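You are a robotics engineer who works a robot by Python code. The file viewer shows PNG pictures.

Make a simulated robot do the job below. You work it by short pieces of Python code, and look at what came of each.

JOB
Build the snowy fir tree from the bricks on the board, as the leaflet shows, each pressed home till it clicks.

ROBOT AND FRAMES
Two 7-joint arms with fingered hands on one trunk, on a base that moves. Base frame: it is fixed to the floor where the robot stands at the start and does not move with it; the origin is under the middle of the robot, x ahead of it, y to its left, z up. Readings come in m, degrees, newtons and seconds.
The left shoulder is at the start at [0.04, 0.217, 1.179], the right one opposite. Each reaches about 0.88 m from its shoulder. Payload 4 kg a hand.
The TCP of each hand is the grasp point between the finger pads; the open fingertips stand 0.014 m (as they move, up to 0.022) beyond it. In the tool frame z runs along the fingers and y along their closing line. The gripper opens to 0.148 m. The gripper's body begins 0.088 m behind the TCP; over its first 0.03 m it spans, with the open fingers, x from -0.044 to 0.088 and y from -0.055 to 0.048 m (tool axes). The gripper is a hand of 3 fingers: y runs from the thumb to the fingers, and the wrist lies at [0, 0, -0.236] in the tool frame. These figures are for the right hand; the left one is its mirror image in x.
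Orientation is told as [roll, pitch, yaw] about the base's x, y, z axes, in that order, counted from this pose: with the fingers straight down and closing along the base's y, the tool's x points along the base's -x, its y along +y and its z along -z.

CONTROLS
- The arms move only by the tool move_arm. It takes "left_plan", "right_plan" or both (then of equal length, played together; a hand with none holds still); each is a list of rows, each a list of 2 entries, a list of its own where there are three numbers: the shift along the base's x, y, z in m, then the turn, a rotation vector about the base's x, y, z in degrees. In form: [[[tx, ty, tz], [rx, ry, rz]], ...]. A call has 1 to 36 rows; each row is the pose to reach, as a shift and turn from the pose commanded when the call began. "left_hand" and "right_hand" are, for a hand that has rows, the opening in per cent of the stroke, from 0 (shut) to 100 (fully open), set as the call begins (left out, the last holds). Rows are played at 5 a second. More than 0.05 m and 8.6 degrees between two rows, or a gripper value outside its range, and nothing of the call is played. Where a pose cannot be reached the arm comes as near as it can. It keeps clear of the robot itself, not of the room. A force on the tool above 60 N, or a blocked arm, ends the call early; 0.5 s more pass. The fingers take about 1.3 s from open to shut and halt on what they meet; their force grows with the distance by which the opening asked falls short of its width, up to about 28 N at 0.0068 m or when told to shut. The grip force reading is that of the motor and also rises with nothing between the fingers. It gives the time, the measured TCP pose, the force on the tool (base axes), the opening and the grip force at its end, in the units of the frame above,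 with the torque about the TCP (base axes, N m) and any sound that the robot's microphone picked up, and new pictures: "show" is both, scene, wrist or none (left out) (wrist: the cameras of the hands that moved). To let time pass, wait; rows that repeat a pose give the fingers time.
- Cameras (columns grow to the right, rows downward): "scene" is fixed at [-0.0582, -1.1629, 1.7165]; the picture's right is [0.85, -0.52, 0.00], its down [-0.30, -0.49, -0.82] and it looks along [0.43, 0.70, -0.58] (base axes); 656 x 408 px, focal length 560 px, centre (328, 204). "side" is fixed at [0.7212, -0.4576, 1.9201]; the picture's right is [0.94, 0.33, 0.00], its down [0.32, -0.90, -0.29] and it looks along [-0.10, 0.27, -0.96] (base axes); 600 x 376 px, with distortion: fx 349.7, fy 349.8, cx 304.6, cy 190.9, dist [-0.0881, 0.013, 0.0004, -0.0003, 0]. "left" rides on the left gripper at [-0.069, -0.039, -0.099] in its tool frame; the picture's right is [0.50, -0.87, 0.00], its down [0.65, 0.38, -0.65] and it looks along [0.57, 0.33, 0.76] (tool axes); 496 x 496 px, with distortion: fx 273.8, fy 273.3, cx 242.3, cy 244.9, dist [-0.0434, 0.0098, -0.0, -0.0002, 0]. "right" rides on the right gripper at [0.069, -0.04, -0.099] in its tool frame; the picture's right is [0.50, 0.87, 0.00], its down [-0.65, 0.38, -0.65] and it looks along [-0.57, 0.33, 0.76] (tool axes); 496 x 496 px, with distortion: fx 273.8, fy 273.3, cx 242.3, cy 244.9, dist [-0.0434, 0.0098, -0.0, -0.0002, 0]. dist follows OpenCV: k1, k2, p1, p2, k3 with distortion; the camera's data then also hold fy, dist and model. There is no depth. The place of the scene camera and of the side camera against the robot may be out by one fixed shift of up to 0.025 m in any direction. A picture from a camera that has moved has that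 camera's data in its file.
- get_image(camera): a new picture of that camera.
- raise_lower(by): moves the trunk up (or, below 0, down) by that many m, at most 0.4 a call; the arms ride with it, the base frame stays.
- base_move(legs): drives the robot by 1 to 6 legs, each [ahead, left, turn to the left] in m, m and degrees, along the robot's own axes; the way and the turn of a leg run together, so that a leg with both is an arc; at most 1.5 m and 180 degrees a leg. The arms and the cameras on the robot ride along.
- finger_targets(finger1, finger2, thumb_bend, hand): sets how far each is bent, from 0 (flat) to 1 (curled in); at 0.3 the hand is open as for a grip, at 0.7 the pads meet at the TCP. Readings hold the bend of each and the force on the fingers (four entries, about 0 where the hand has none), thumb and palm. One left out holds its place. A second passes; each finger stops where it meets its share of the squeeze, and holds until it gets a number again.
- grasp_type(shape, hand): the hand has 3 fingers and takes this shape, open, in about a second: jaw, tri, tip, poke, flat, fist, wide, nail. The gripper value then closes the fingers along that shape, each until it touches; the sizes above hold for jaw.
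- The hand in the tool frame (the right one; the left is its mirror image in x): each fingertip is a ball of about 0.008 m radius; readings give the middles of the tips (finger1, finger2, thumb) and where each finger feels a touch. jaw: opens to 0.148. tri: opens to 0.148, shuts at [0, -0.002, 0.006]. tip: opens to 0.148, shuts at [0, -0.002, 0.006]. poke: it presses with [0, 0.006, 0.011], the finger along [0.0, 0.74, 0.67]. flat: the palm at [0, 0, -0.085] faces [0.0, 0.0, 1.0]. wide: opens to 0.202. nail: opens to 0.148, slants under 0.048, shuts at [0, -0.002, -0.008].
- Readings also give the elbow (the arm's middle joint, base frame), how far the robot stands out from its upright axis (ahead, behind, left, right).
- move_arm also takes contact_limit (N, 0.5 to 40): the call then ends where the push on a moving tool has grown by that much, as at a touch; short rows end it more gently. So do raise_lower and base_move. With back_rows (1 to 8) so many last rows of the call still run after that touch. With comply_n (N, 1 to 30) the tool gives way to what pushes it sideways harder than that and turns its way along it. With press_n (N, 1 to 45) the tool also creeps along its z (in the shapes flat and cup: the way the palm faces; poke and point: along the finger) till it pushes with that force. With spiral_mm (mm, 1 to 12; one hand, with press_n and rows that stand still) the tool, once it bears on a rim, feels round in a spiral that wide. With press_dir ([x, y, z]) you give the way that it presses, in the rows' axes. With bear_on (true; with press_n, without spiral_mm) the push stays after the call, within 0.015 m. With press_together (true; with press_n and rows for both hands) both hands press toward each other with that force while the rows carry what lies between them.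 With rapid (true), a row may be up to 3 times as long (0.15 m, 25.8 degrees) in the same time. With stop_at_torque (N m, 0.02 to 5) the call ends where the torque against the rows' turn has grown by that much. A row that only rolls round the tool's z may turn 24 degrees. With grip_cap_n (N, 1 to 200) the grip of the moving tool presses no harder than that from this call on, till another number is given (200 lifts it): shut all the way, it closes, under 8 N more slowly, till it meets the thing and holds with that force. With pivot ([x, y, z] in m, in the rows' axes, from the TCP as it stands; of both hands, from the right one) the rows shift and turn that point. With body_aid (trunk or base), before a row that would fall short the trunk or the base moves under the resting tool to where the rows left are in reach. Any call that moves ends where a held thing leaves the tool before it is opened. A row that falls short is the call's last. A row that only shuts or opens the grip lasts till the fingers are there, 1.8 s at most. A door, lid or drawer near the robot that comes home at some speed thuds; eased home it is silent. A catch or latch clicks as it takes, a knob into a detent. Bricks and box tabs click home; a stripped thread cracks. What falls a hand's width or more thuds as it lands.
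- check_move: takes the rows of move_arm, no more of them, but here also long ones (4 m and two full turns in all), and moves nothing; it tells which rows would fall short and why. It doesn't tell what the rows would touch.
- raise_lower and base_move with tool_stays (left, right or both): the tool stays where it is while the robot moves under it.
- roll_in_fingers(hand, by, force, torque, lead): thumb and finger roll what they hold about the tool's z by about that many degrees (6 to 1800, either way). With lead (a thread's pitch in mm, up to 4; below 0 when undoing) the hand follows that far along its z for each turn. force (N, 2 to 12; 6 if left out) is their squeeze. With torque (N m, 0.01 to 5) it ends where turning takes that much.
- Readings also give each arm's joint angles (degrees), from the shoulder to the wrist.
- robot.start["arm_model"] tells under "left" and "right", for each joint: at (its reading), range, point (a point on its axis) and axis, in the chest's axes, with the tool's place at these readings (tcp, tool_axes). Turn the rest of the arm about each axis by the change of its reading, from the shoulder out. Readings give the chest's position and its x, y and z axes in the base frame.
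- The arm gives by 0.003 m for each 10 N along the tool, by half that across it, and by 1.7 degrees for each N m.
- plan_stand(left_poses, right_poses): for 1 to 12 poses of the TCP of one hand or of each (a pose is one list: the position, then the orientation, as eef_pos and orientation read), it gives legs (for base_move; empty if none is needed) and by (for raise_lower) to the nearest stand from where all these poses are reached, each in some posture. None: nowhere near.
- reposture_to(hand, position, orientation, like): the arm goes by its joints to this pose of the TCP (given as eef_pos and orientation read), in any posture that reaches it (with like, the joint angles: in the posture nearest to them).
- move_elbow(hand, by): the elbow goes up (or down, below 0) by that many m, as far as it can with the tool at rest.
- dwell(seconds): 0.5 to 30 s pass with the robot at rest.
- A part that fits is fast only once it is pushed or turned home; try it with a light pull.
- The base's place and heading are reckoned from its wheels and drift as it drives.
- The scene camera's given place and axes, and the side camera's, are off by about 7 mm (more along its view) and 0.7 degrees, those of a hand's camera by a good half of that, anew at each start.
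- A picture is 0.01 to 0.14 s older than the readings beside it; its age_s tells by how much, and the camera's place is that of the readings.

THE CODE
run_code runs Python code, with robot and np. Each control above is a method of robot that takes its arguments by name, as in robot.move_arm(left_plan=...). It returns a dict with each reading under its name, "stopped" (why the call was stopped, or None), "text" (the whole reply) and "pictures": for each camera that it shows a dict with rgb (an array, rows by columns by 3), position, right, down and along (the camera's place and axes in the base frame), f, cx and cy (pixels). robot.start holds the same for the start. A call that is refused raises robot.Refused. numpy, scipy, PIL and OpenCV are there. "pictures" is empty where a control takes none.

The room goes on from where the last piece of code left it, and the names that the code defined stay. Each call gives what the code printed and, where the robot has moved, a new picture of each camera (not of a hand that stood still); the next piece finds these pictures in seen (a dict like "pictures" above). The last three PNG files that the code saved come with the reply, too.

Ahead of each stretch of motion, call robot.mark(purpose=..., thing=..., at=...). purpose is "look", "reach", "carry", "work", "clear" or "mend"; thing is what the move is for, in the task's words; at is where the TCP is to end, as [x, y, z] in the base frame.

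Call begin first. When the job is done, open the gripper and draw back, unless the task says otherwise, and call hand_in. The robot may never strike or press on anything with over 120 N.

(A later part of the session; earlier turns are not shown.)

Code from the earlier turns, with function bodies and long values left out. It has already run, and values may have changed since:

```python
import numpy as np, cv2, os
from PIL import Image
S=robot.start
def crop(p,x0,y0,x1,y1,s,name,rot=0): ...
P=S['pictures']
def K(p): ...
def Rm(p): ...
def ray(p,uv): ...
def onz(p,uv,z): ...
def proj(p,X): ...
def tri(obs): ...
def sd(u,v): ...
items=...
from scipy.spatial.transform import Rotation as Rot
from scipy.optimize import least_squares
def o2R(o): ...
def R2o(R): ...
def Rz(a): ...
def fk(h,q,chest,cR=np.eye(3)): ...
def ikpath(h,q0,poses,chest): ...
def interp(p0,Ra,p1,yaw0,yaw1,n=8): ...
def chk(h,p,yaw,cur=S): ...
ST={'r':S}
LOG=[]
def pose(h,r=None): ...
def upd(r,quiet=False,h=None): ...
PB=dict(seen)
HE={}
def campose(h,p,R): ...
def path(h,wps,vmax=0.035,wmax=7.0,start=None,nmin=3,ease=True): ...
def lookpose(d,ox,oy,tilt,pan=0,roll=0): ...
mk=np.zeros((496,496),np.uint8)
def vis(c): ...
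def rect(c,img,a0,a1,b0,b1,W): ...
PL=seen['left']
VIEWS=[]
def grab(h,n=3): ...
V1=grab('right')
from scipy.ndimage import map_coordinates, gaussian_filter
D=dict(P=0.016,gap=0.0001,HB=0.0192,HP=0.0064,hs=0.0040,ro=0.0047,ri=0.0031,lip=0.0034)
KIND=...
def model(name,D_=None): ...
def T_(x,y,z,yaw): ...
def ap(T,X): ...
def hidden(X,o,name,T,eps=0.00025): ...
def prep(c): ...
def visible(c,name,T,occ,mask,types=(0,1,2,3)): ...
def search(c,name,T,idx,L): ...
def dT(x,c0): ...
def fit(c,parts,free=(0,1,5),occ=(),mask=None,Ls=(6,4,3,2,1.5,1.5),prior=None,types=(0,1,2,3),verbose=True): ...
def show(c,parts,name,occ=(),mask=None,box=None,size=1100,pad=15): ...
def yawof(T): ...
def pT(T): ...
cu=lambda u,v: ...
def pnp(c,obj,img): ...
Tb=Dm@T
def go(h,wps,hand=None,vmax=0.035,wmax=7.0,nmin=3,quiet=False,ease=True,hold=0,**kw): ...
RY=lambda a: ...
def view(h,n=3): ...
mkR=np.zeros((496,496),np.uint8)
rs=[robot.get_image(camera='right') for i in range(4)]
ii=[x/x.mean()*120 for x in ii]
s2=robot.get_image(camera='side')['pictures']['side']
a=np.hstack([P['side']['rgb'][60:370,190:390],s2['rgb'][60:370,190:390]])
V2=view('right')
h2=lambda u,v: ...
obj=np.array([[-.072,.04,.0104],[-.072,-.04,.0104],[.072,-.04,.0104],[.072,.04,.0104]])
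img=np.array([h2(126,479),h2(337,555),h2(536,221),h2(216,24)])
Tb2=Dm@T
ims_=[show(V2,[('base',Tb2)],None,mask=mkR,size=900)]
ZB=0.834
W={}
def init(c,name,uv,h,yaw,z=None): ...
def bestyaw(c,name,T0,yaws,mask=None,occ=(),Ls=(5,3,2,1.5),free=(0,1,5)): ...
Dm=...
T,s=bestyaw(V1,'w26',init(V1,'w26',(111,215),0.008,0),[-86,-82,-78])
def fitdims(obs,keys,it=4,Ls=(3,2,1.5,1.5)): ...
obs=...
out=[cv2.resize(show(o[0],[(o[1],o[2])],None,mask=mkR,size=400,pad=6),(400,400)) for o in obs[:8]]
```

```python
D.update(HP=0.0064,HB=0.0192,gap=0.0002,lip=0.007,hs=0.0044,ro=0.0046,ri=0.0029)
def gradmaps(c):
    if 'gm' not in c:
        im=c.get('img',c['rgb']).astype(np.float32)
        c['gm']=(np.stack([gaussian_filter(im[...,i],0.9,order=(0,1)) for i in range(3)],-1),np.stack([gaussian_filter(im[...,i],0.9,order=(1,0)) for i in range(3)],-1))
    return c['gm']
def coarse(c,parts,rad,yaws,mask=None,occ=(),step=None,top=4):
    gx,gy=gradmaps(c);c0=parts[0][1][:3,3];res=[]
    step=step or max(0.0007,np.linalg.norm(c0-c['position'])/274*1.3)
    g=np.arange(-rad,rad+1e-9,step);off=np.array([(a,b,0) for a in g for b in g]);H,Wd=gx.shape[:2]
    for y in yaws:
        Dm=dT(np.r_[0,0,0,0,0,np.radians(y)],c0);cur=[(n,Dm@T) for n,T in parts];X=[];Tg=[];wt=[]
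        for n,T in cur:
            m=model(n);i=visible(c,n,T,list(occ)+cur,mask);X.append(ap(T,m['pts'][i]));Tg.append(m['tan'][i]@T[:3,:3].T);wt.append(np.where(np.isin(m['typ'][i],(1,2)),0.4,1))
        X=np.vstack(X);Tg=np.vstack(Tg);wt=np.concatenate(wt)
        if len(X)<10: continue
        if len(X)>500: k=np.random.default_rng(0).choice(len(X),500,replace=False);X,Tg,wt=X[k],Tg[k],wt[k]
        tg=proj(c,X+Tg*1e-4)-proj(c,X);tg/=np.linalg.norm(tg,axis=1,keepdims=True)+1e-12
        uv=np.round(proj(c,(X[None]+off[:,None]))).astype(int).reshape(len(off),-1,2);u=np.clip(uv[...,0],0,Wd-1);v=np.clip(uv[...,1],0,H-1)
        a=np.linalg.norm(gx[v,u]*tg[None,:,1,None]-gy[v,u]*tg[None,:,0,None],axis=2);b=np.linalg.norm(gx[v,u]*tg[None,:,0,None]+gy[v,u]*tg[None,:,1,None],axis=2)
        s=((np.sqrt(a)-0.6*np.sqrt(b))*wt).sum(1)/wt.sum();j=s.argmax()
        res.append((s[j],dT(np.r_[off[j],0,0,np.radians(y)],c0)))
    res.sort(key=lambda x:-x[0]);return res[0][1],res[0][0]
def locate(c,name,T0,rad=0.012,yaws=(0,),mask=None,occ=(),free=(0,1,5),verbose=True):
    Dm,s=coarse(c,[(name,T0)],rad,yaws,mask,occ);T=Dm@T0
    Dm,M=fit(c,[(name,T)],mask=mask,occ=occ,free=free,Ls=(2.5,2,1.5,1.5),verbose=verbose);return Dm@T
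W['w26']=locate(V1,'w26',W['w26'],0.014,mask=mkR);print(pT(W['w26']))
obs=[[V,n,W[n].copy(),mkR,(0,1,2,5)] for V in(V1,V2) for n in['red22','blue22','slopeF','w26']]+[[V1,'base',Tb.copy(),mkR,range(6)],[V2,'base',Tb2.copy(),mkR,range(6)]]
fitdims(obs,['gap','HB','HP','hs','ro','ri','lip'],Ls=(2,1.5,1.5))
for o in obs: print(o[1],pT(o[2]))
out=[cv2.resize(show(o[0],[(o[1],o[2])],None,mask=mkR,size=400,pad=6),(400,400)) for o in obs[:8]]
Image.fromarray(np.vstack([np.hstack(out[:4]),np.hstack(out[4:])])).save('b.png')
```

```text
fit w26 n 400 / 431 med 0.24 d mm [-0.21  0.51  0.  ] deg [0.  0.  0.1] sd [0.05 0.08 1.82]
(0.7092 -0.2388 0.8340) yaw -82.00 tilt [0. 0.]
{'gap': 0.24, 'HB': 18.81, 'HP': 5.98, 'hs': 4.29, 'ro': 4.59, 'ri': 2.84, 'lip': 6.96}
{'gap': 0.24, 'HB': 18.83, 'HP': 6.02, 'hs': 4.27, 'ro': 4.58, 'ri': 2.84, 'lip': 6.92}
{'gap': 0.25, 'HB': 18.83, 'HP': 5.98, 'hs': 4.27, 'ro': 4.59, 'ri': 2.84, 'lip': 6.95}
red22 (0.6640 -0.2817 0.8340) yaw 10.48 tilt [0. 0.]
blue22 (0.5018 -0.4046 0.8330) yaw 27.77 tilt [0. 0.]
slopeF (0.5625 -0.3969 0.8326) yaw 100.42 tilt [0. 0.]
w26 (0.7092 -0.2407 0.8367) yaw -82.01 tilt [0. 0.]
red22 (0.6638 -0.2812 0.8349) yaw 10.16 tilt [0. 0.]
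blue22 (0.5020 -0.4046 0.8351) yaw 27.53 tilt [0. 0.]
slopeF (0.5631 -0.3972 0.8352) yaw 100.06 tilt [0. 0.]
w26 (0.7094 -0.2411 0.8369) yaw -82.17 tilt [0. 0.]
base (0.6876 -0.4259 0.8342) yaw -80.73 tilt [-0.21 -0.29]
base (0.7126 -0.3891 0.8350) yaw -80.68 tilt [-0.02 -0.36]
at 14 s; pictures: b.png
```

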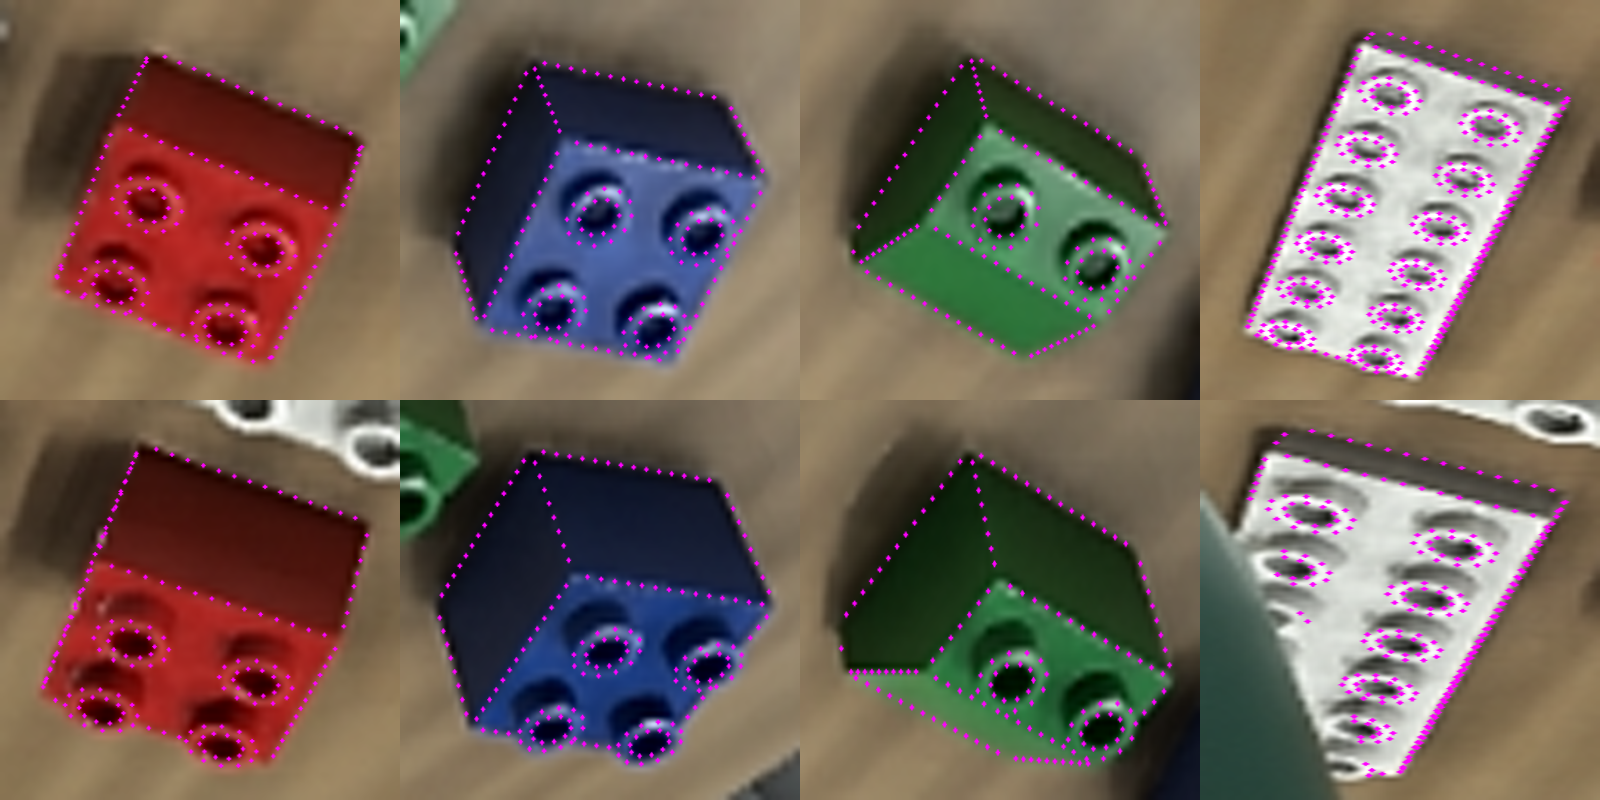

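```python
HEs={'right':[],'left':[]}
for r_,pp in [(S,P),(LOG[0],PB)]:
    for h in HEs:
        p,R=pose(h,r_);HEs[h].append((R.T@(pp[h]['position']-p),Rm(pp[h])@R))
for V in(V1,V2): HEs['right'].append((V['R'].T@(V['position']-V['tcp']),Rm(V)@V['R']))
p,R=pose('left',LOG[1]);HEs['left'].append((R.T@(PL['position']-p),Rm(PL)@R))
for h in HEs:
    t=np.mean([x[0] for x in HEs[h]],0);Mm=Rot.from_matrix([x[1] for x in HEs[h]]).mean().as_matrix();HE[h]=(t,Mm);print(h,t,Mm)
for V in (V1,V2):
    print(V['R'].T@(V['position']-V['tcp']), V['cmd'][1].T@(V['position']-V['cmd'][0]), np.degrees(Rot.from_matrix(Rm(V)@V['cmd'][1]@HE['right'][1].T).as_rotvec()))
def toolcam(h,img):
    c=campose(h,np.zeros(3),np.eye(3));c['rgb']=img;c.pop('sm',None);return c
def sphere_outline(c,X,r_):
    v=X-c['position'];d=np.linalg.norm(v);v=v/d;a=np.cross(v,[0,0,1.]);a/=np.linalg.norm(a);b=np.cross(v,a);th=np.linspace(0,2*np.pi,48)
    return proj(c,X-v*r_**2/d+r_*np.sqrt(1-(r_/d)**2)*(np.cos(th)[:,None]*a+np.sin(th)[:,None]*b))
def tipshow(h,img,tips,s=2.4):
    c=toolcam(h,img);im=cv2.resize(img,None,fx=s,fy=s,interpolation=cv2.INTER_CUBIC)
    for X in tips:
        for u,v in sphere_outline(c,np.array(X),0.008): cv2.circle(im,(int((u+.5)*s),int((v+.5)*s)),1,(255,0,255),-1)
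    return im
Image.fromarray(tipshow('right',V1['rgb'],ST['r']['right_fingertips'],3)[200:1150]).save('a.png')
Image.fromarray(tipshow('left',P['left']['rgb'],ST['r']['left_fingertips'],3)[200:1150]).save('b.png')
```

```text
right [ 0.0672 -0.0389 -0.0987] [[ 0.5008  0.8656 -0.0015]
 [-0.6552  0.3779 -0.6541]
 [-0.5656  0.3286  0.7564]]
left [-0.0679 -0.0393 -0.0984] [[ 0.4998 -0.8662 -0.0011]
 [ 0.6541  0.3783 -0.655 ]
 [ 0.5678  0.3266  0.7556]]
[ 0.0664 -0.0392 -0.0982] [ 0.0676 -0.0393 -0.0978] [0.1752 0.0764 0.0091]
[ 0.0666 -0.0392 -0.1   ] [ 0.0668 -0.0397 -0.0986] [-0.1681  0.0134 -0.0319]
at 14 s; pictures: a.png, b.png
```

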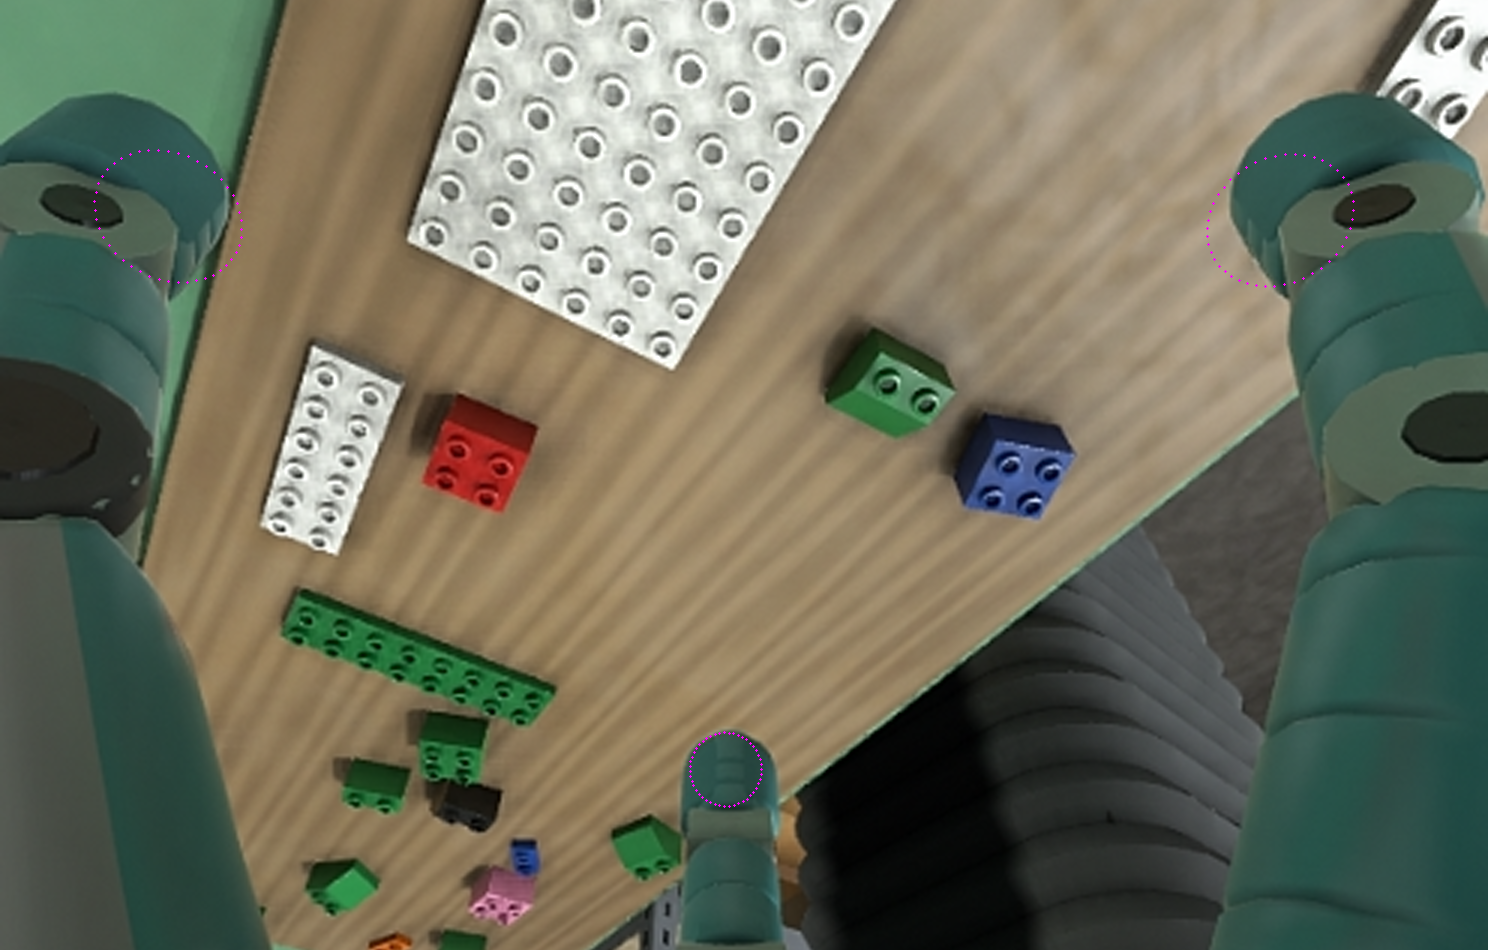

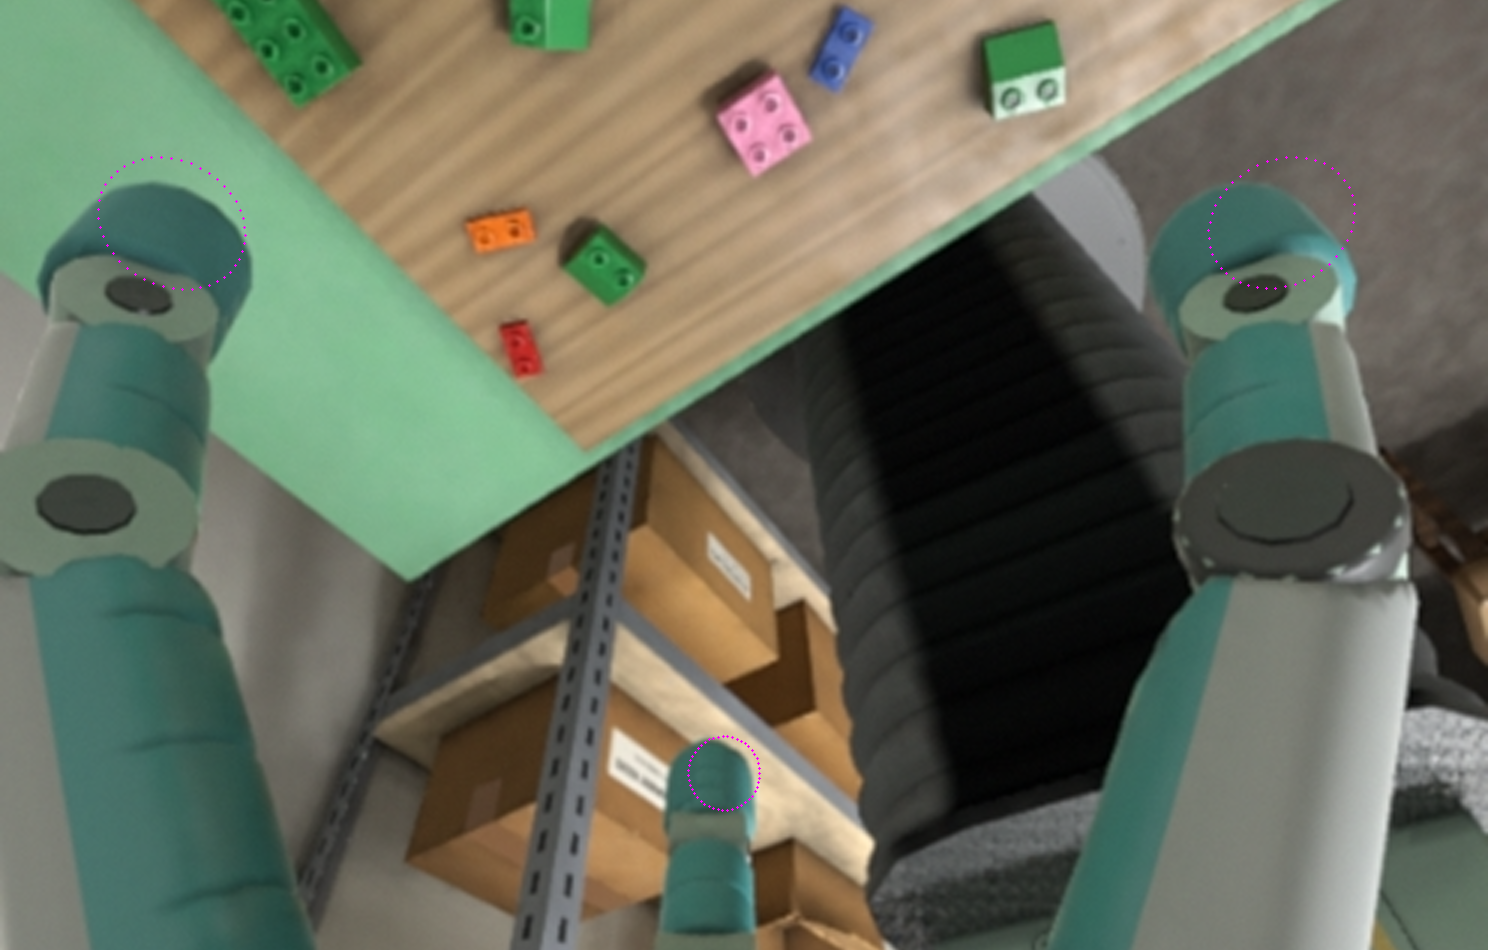

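```python
mkL=mk.copy()
def mkview(pic,h,r_,cmd=None):
    c=dict(pic);c['img']=c['rgb'].astype(np.float32);c['hand']=h;c['tcp'],c['R']=pose(h,r_);c['r']=r_;c['cmd']=cmd;return c
A0L=mkview(P['left'],'left',S);A0R=mkview(P['right'],'right',S);B0L=mkview(PB['left'],'left',LOG[0]);B0R=mkview(PB['right'],'right',LOG[0])
for c in(A0L,A0R):c['early']=True
SD=dict(P['side']);SD['img']=SD['rgb'].astype(np.float32);SD['hand']='side'
# rough places from the side camera
rough={k:onz(P['side'],sd(u,v),0.827+h)[0] for k,(u,v,h) in items.items()}
def yawrange(n):
    t,nx,ny=KIND[n]
    return range(0,360,10) if t=='s' else (range(0,90,7) if nx==ny else range(0,180,4 if nx>2 else 8))
FITS={}
def place_all(c,key,names,z,shift,mask,rad=0.008,yaws=None,ref=None):
    res={}
    for n in names:
        T0=T_(*(rough[n][:2]+shift),z,0) if ref is None else T_(*(ref[n][:2,3]+shift),z,yawof(ref[n]))
        if len(visible(c,n,T0,(),mask))<0.3*len(model(n)['pts']): continue
        try: res[n]=locate(c,n,T0,rad,yawrange(n) if ref is None else (0,),mask,verbose=False)
        except Exception as e: print(n,e)
    FITS[key]=res;return res
leftnames=['red12a','orange','slopeA','g24','slopeB','red12b','slopeC','pink','blue12','slopeD','black','slopeE','yellow','g22','g28']
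res=place_all(A0L,'A0L',leftnames,0.824,np.array([0.002,-0.006]),mkL,rad=0.010)
for n,T in res.items(): print(n,pT(T),(T[:2,3]-rough[n][:2]).round(4))
show(A0L,list(res.items()),'a.png',mask=mkL,size=1500)
res=place_all(B0L,'B0L',leftnames,0.824,np.array([0.002,-0.006]),mkL,rad=0.010)
for n,T in res.items(): print(n,pT(T),(T[:2,3]-rough[n][:2]).round(4))
show(B0L,list(res.items()),'b.png',mask=mkL,size=1500);
```

```text
red12a (0.4381 0.2212 0.8240) yaw 68.12 tilt [0. 0.] [-0.0021 -0.0078]
orange (0.4973 0.1866 0.8240) yaw 161.98 tilt [0. 0.] [-0.0028 -0.0081]
slopeA (0.4551 0.1512 0.8240) yaw 105.20 tilt [0. 0.] [-0.0047 -0.0038]
g24 (0.6232 0.2070 0.8240) yaw 177.56 tilt [0. 0.] [-0.0038 -0.0049]
slopeB (0.6888 0.2225 0.8240) yaw -124.63 tilt [0. 0.] [-0.0045 -0.0064]
slopeC (0.5653 0.1010 0.8240) yaw -128.54 tilt [0. 0.] [-0.0033 -0.0076]
pink (0.4763 0.0438 0.8240) yaw 3.67 tilt [0. 0.] [-0.003  -0.0065]
blue12 (0.4888 0.0013 0.8240) yaw 33.39 tilt [0. 0.] [ 0.0011 -0.0048]
slopeD (0.4378 -0.0695 0.8240) yaw -15.01 tilt [0. 0.] [-0.0023 -0.0059]
black (0.5461 -0.0386 0.8240) yaw 95.49 tilt [0. 0.] [-0.0043 -0.0042]
red12a (0.4360 0.2259 0.8240) yaw 69.20 tilt [0. 0.] [-0.0042 -0.003 ]
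orange (0.4956 0.1912 0.8240) yaw 161.83 tilt [0. 0.] [-0.0045 -0.0035]
slopeA (0.4533 0.1551 0.8240) yaw 107.13 tilt [0. 0.] [-0.0065  0.0001]
slopeB (0.6879 0.2272 0.8240) yaw -123.18 tilt [0. 0.] [-0.0054 -0.0017]
red12b (0.6887 0.1689 0.8240) yaw 74.91 tilt [0. 0.] [-0.0042 -0.004 ]
slopeC (0.5641 0.1049 0.8240) yaw -128.28 tilt [0. 0.] [-0.0045 -0.0036]
pink (0.4746 0.0479 0.8240) yaw 3.50 tilt [0. 0.] [-0.0046 -0.0024]
blue12 (0.4836 0.0028 0.8240) yaw 34.66 tilt [0. 0.] [-0.0041 -0.0033]
slopeD (0.4363 -0.0666 0.8240) yaw -15.38 tilt [0. 0.] [-0.0038 -0.003 ]
black (0.5450 -0.0356 0.8240) yaw 94.93 tilt [0. 0.] [-0.0055 -0.0012]
slopeE (0.5928 -0.0202 0.8240) yaw 107.98 tilt [0. 0.] [-0.0058 -0.0019]
yellow (0.6991 0.0164 0.8240) yaw 43.51 tilt [0. 0.] [-0.0046 -0.0047]
g22 (0.5778 -0.0898 0.8240) yaw 25.11 tilt [0. 0.] [-0.0045 -0.0031]
g28 (0.6183 -0.1360 0.8240) yaw 5.30 tilt [0. 0.] [-0.0055 -0.0029]
at 14 s; pictures: a.png, b.png
```

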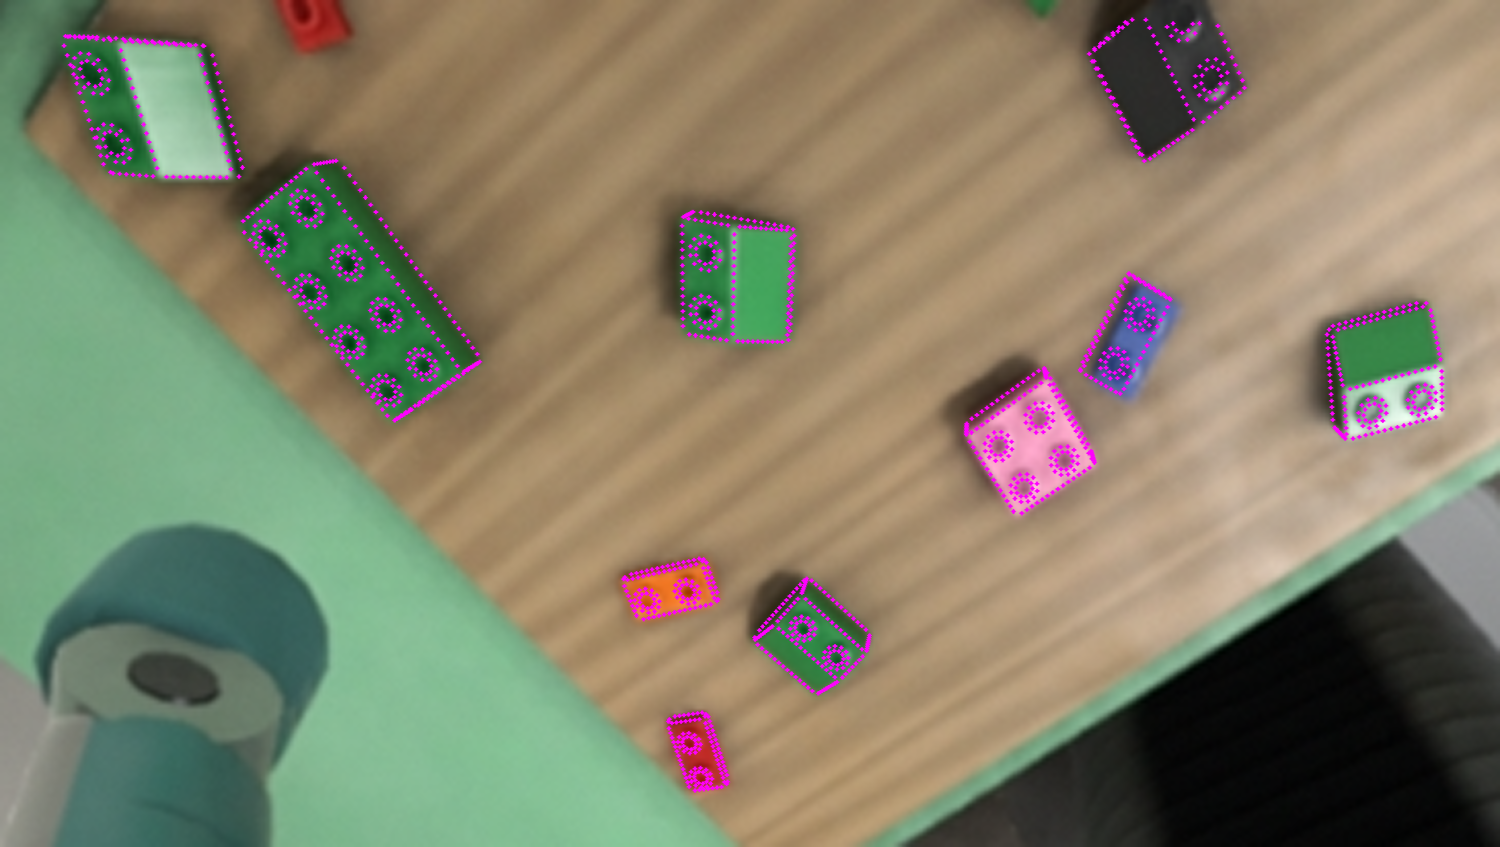

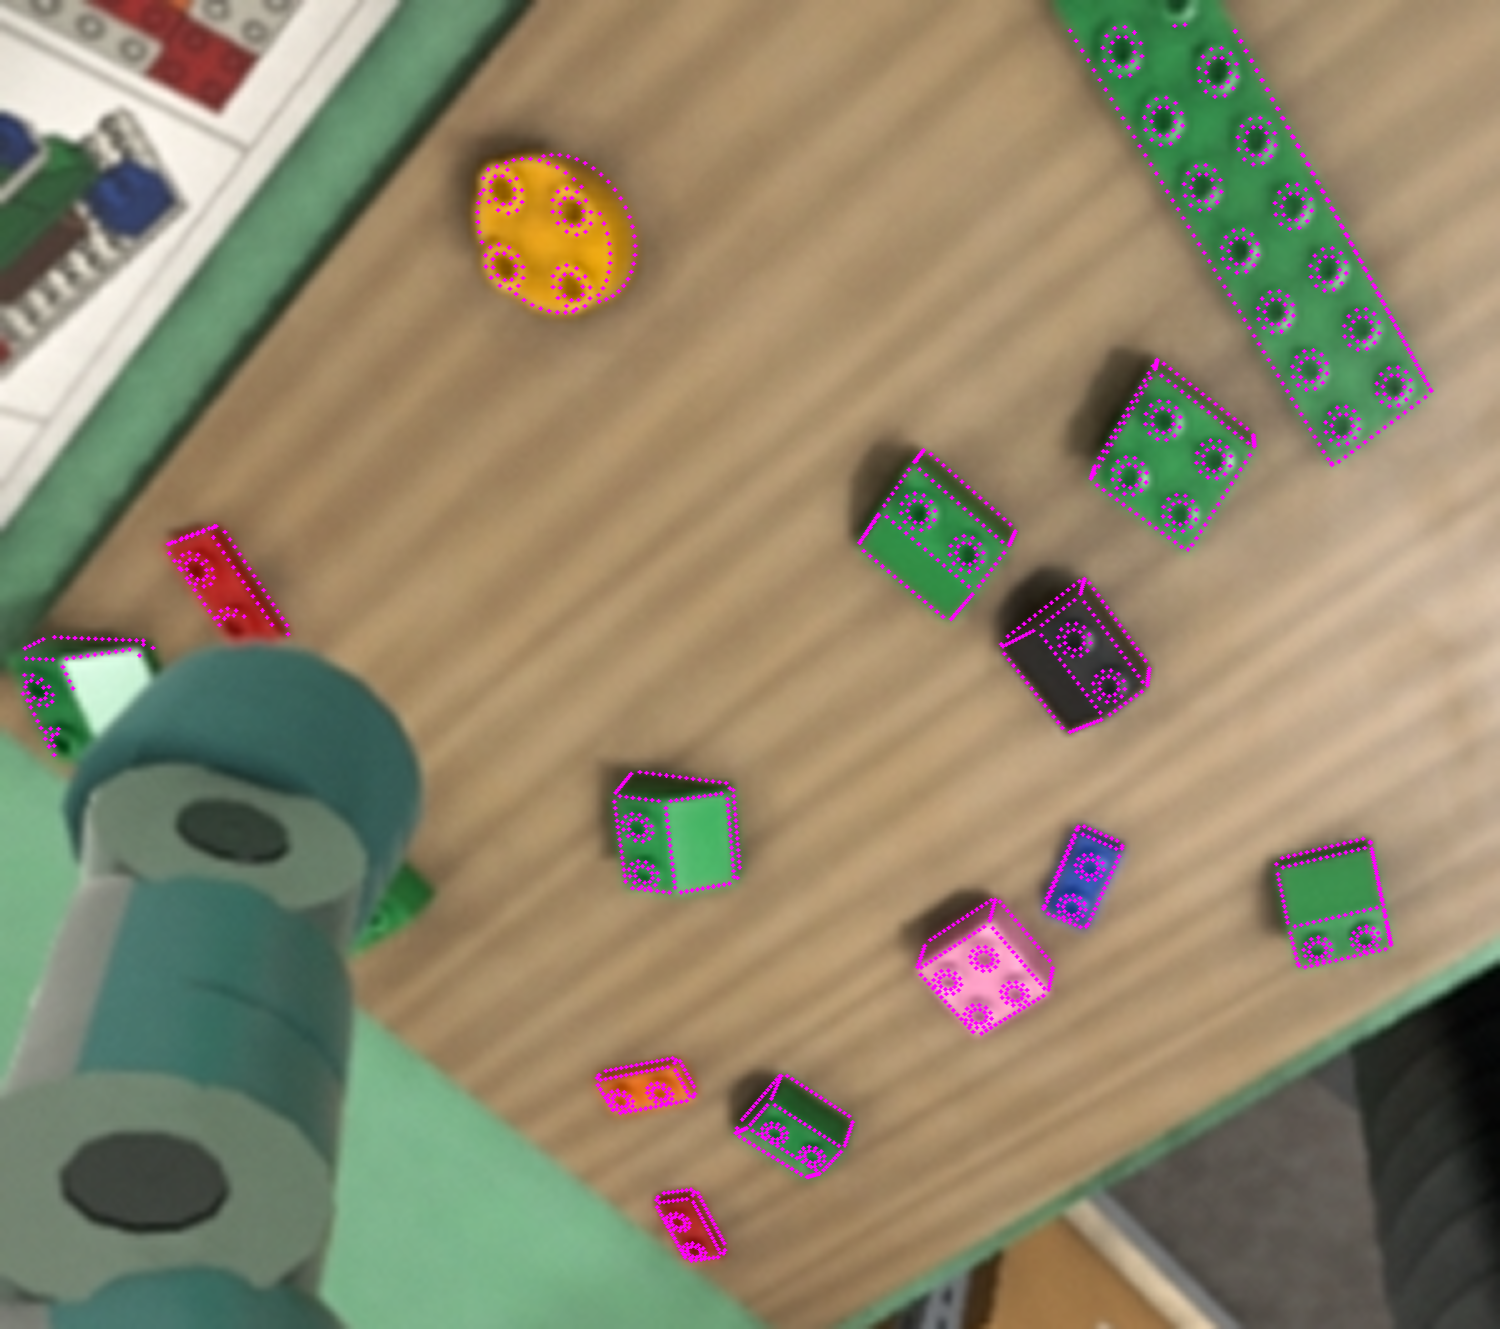

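```python
REF=dict(FITS['B0L']);REF['g24']=FITS['A0L']['g24']
FITS['A0L']['blue12']=locate(A0L,'blue12',T_(0.4855,-0.0005,0.824,34.6),0.001,mask=mkL)
rightnames=['w26','red22','blue22','slopeF','base','w28','brown']
res=place_all(B0R,'tmp',rightnames,0.835,np.array([0.0,-0.010]),mkR,rad=0.010)
for n,T in res.items(): print(n,pT(T),(T[:2,3]-rough[n][:2]).round(4))
REFR=dict(res)
def both(c,key,sh=(0,0)):
    a=place_all(c,key,[n for n in rightnames],0.835,np.array(sh),mkR,rad=0.007,ref=REFR)
    b=place_all(c,key,['slopeD','g28','g22','black','slopeE','pink','yellow','slopeC'],0.835,np.array([0.002,-0.012])+sh,mkR,rad=0.009,ref=REF)
    a.update(b);FITS[key]=a;return a
for c,key in[(A0R,'A0R'),(B0R,'B0R'),(V1,'V1')]:
    a=both(c,key)
    print(key,{n:np.r_[(T[:2,3]-{**REF,**REFR}[n][:2,3])*1e3].round(1).tolist() for n,T in a.items()})
    show(c,list(a.items()),key+'.png',mask=mkR,size=1500)
```

```text
fit blue12 n 99 / 114 med 0.31 d mm [0.35 0.43 0.  ] deg [ 0.    0.   -0.84] sd [ 0.15  0.16 14.78]
w26 (0.7029 -0.2361 0.8350) yaw 97.89 tilt [0. 0.] [-0.0043 -0.0104]
red22 (0.6572 -0.2796 0.8350) yaw 9.52 tilt [0. 0.] [-0.005  -0.0125]
blue22 (0.4952 -0.4024 0.8350) yaw 28.23 tilt [0. 0.] [-0.0022 -0.0115]
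slopeF (0.5558 -0.3947 0.8350) yaw 100.49 tilt [0. 0.] [-0.0038 -0.0104]
base (0.6813 -0.4235 0.8350) yaw 99.29 tilt [0. 0.] [-0.0033 -0.0084]
w28 (0.5065 -0.5699 0.8350) yaw 116.01 tilt [0. 0.] [-0.0016 -0.0077]
brown (0.6893 -0.5398 0.8350) yaw 3.37 tilt [0. 0.] [-0.0035 -0.0092]
A0R {'w26': [2.4, -2.7], 'red22': [2.4, -2.2], 'blue22': [2.3, -2.0], 'slopeF': [2.6, -2.1], 'base': [2.1, -2.2], 'slopeD': [3.4, -14.8], 'g28': [3.5, -12.5], 'g22': [2.7, -13.0], 'black': [2.7, -13.8], 'slopeE': [2.2, -13.6], 'pink': [3.4, -16.1], 'yellow': [2.1, -12.9], 'slopeC': [1.5, -15.3]}
B0R {'w26': [-0.0, 0.0], 'red22': [0.0, -0.0], 'blue22': [0.0, -0.0], 'slopeF': [0.0, -0.0], 'base': [0.0, -0.0], 'w28': [-0.0, -0.0], 'brown': [-0.0, 0.0], 'slopeD': [1.3, -12.6], 'g28': [0.9, -10.0], 'g22': [0.0, -10.9], 'black': [-0.1, -11.9], 'slopeE': [-0.7, -11.5], 'yellow': [-0.3, -9.9]}
V1 {'w26': [6.3, -3.1], 'red22': [7.0, -2.9], 'blue22': [8.2, -2.9], 'slopeF': [8.0, -2.9], 'base': [6.3, -2.5], 'slopeD': [8.5, -13.6], 'g28': [8.0, -12.3], 'g22': [7.7, -12.2], 'black': [7.6, -12.7], 'slopeE': [7.4, -12.1], 'pink': [7.5, -13.9], 'slopeC': [6.7, -12.8]}
at 14 s; pictures: A0R.png, B0R.png, V1.png
```

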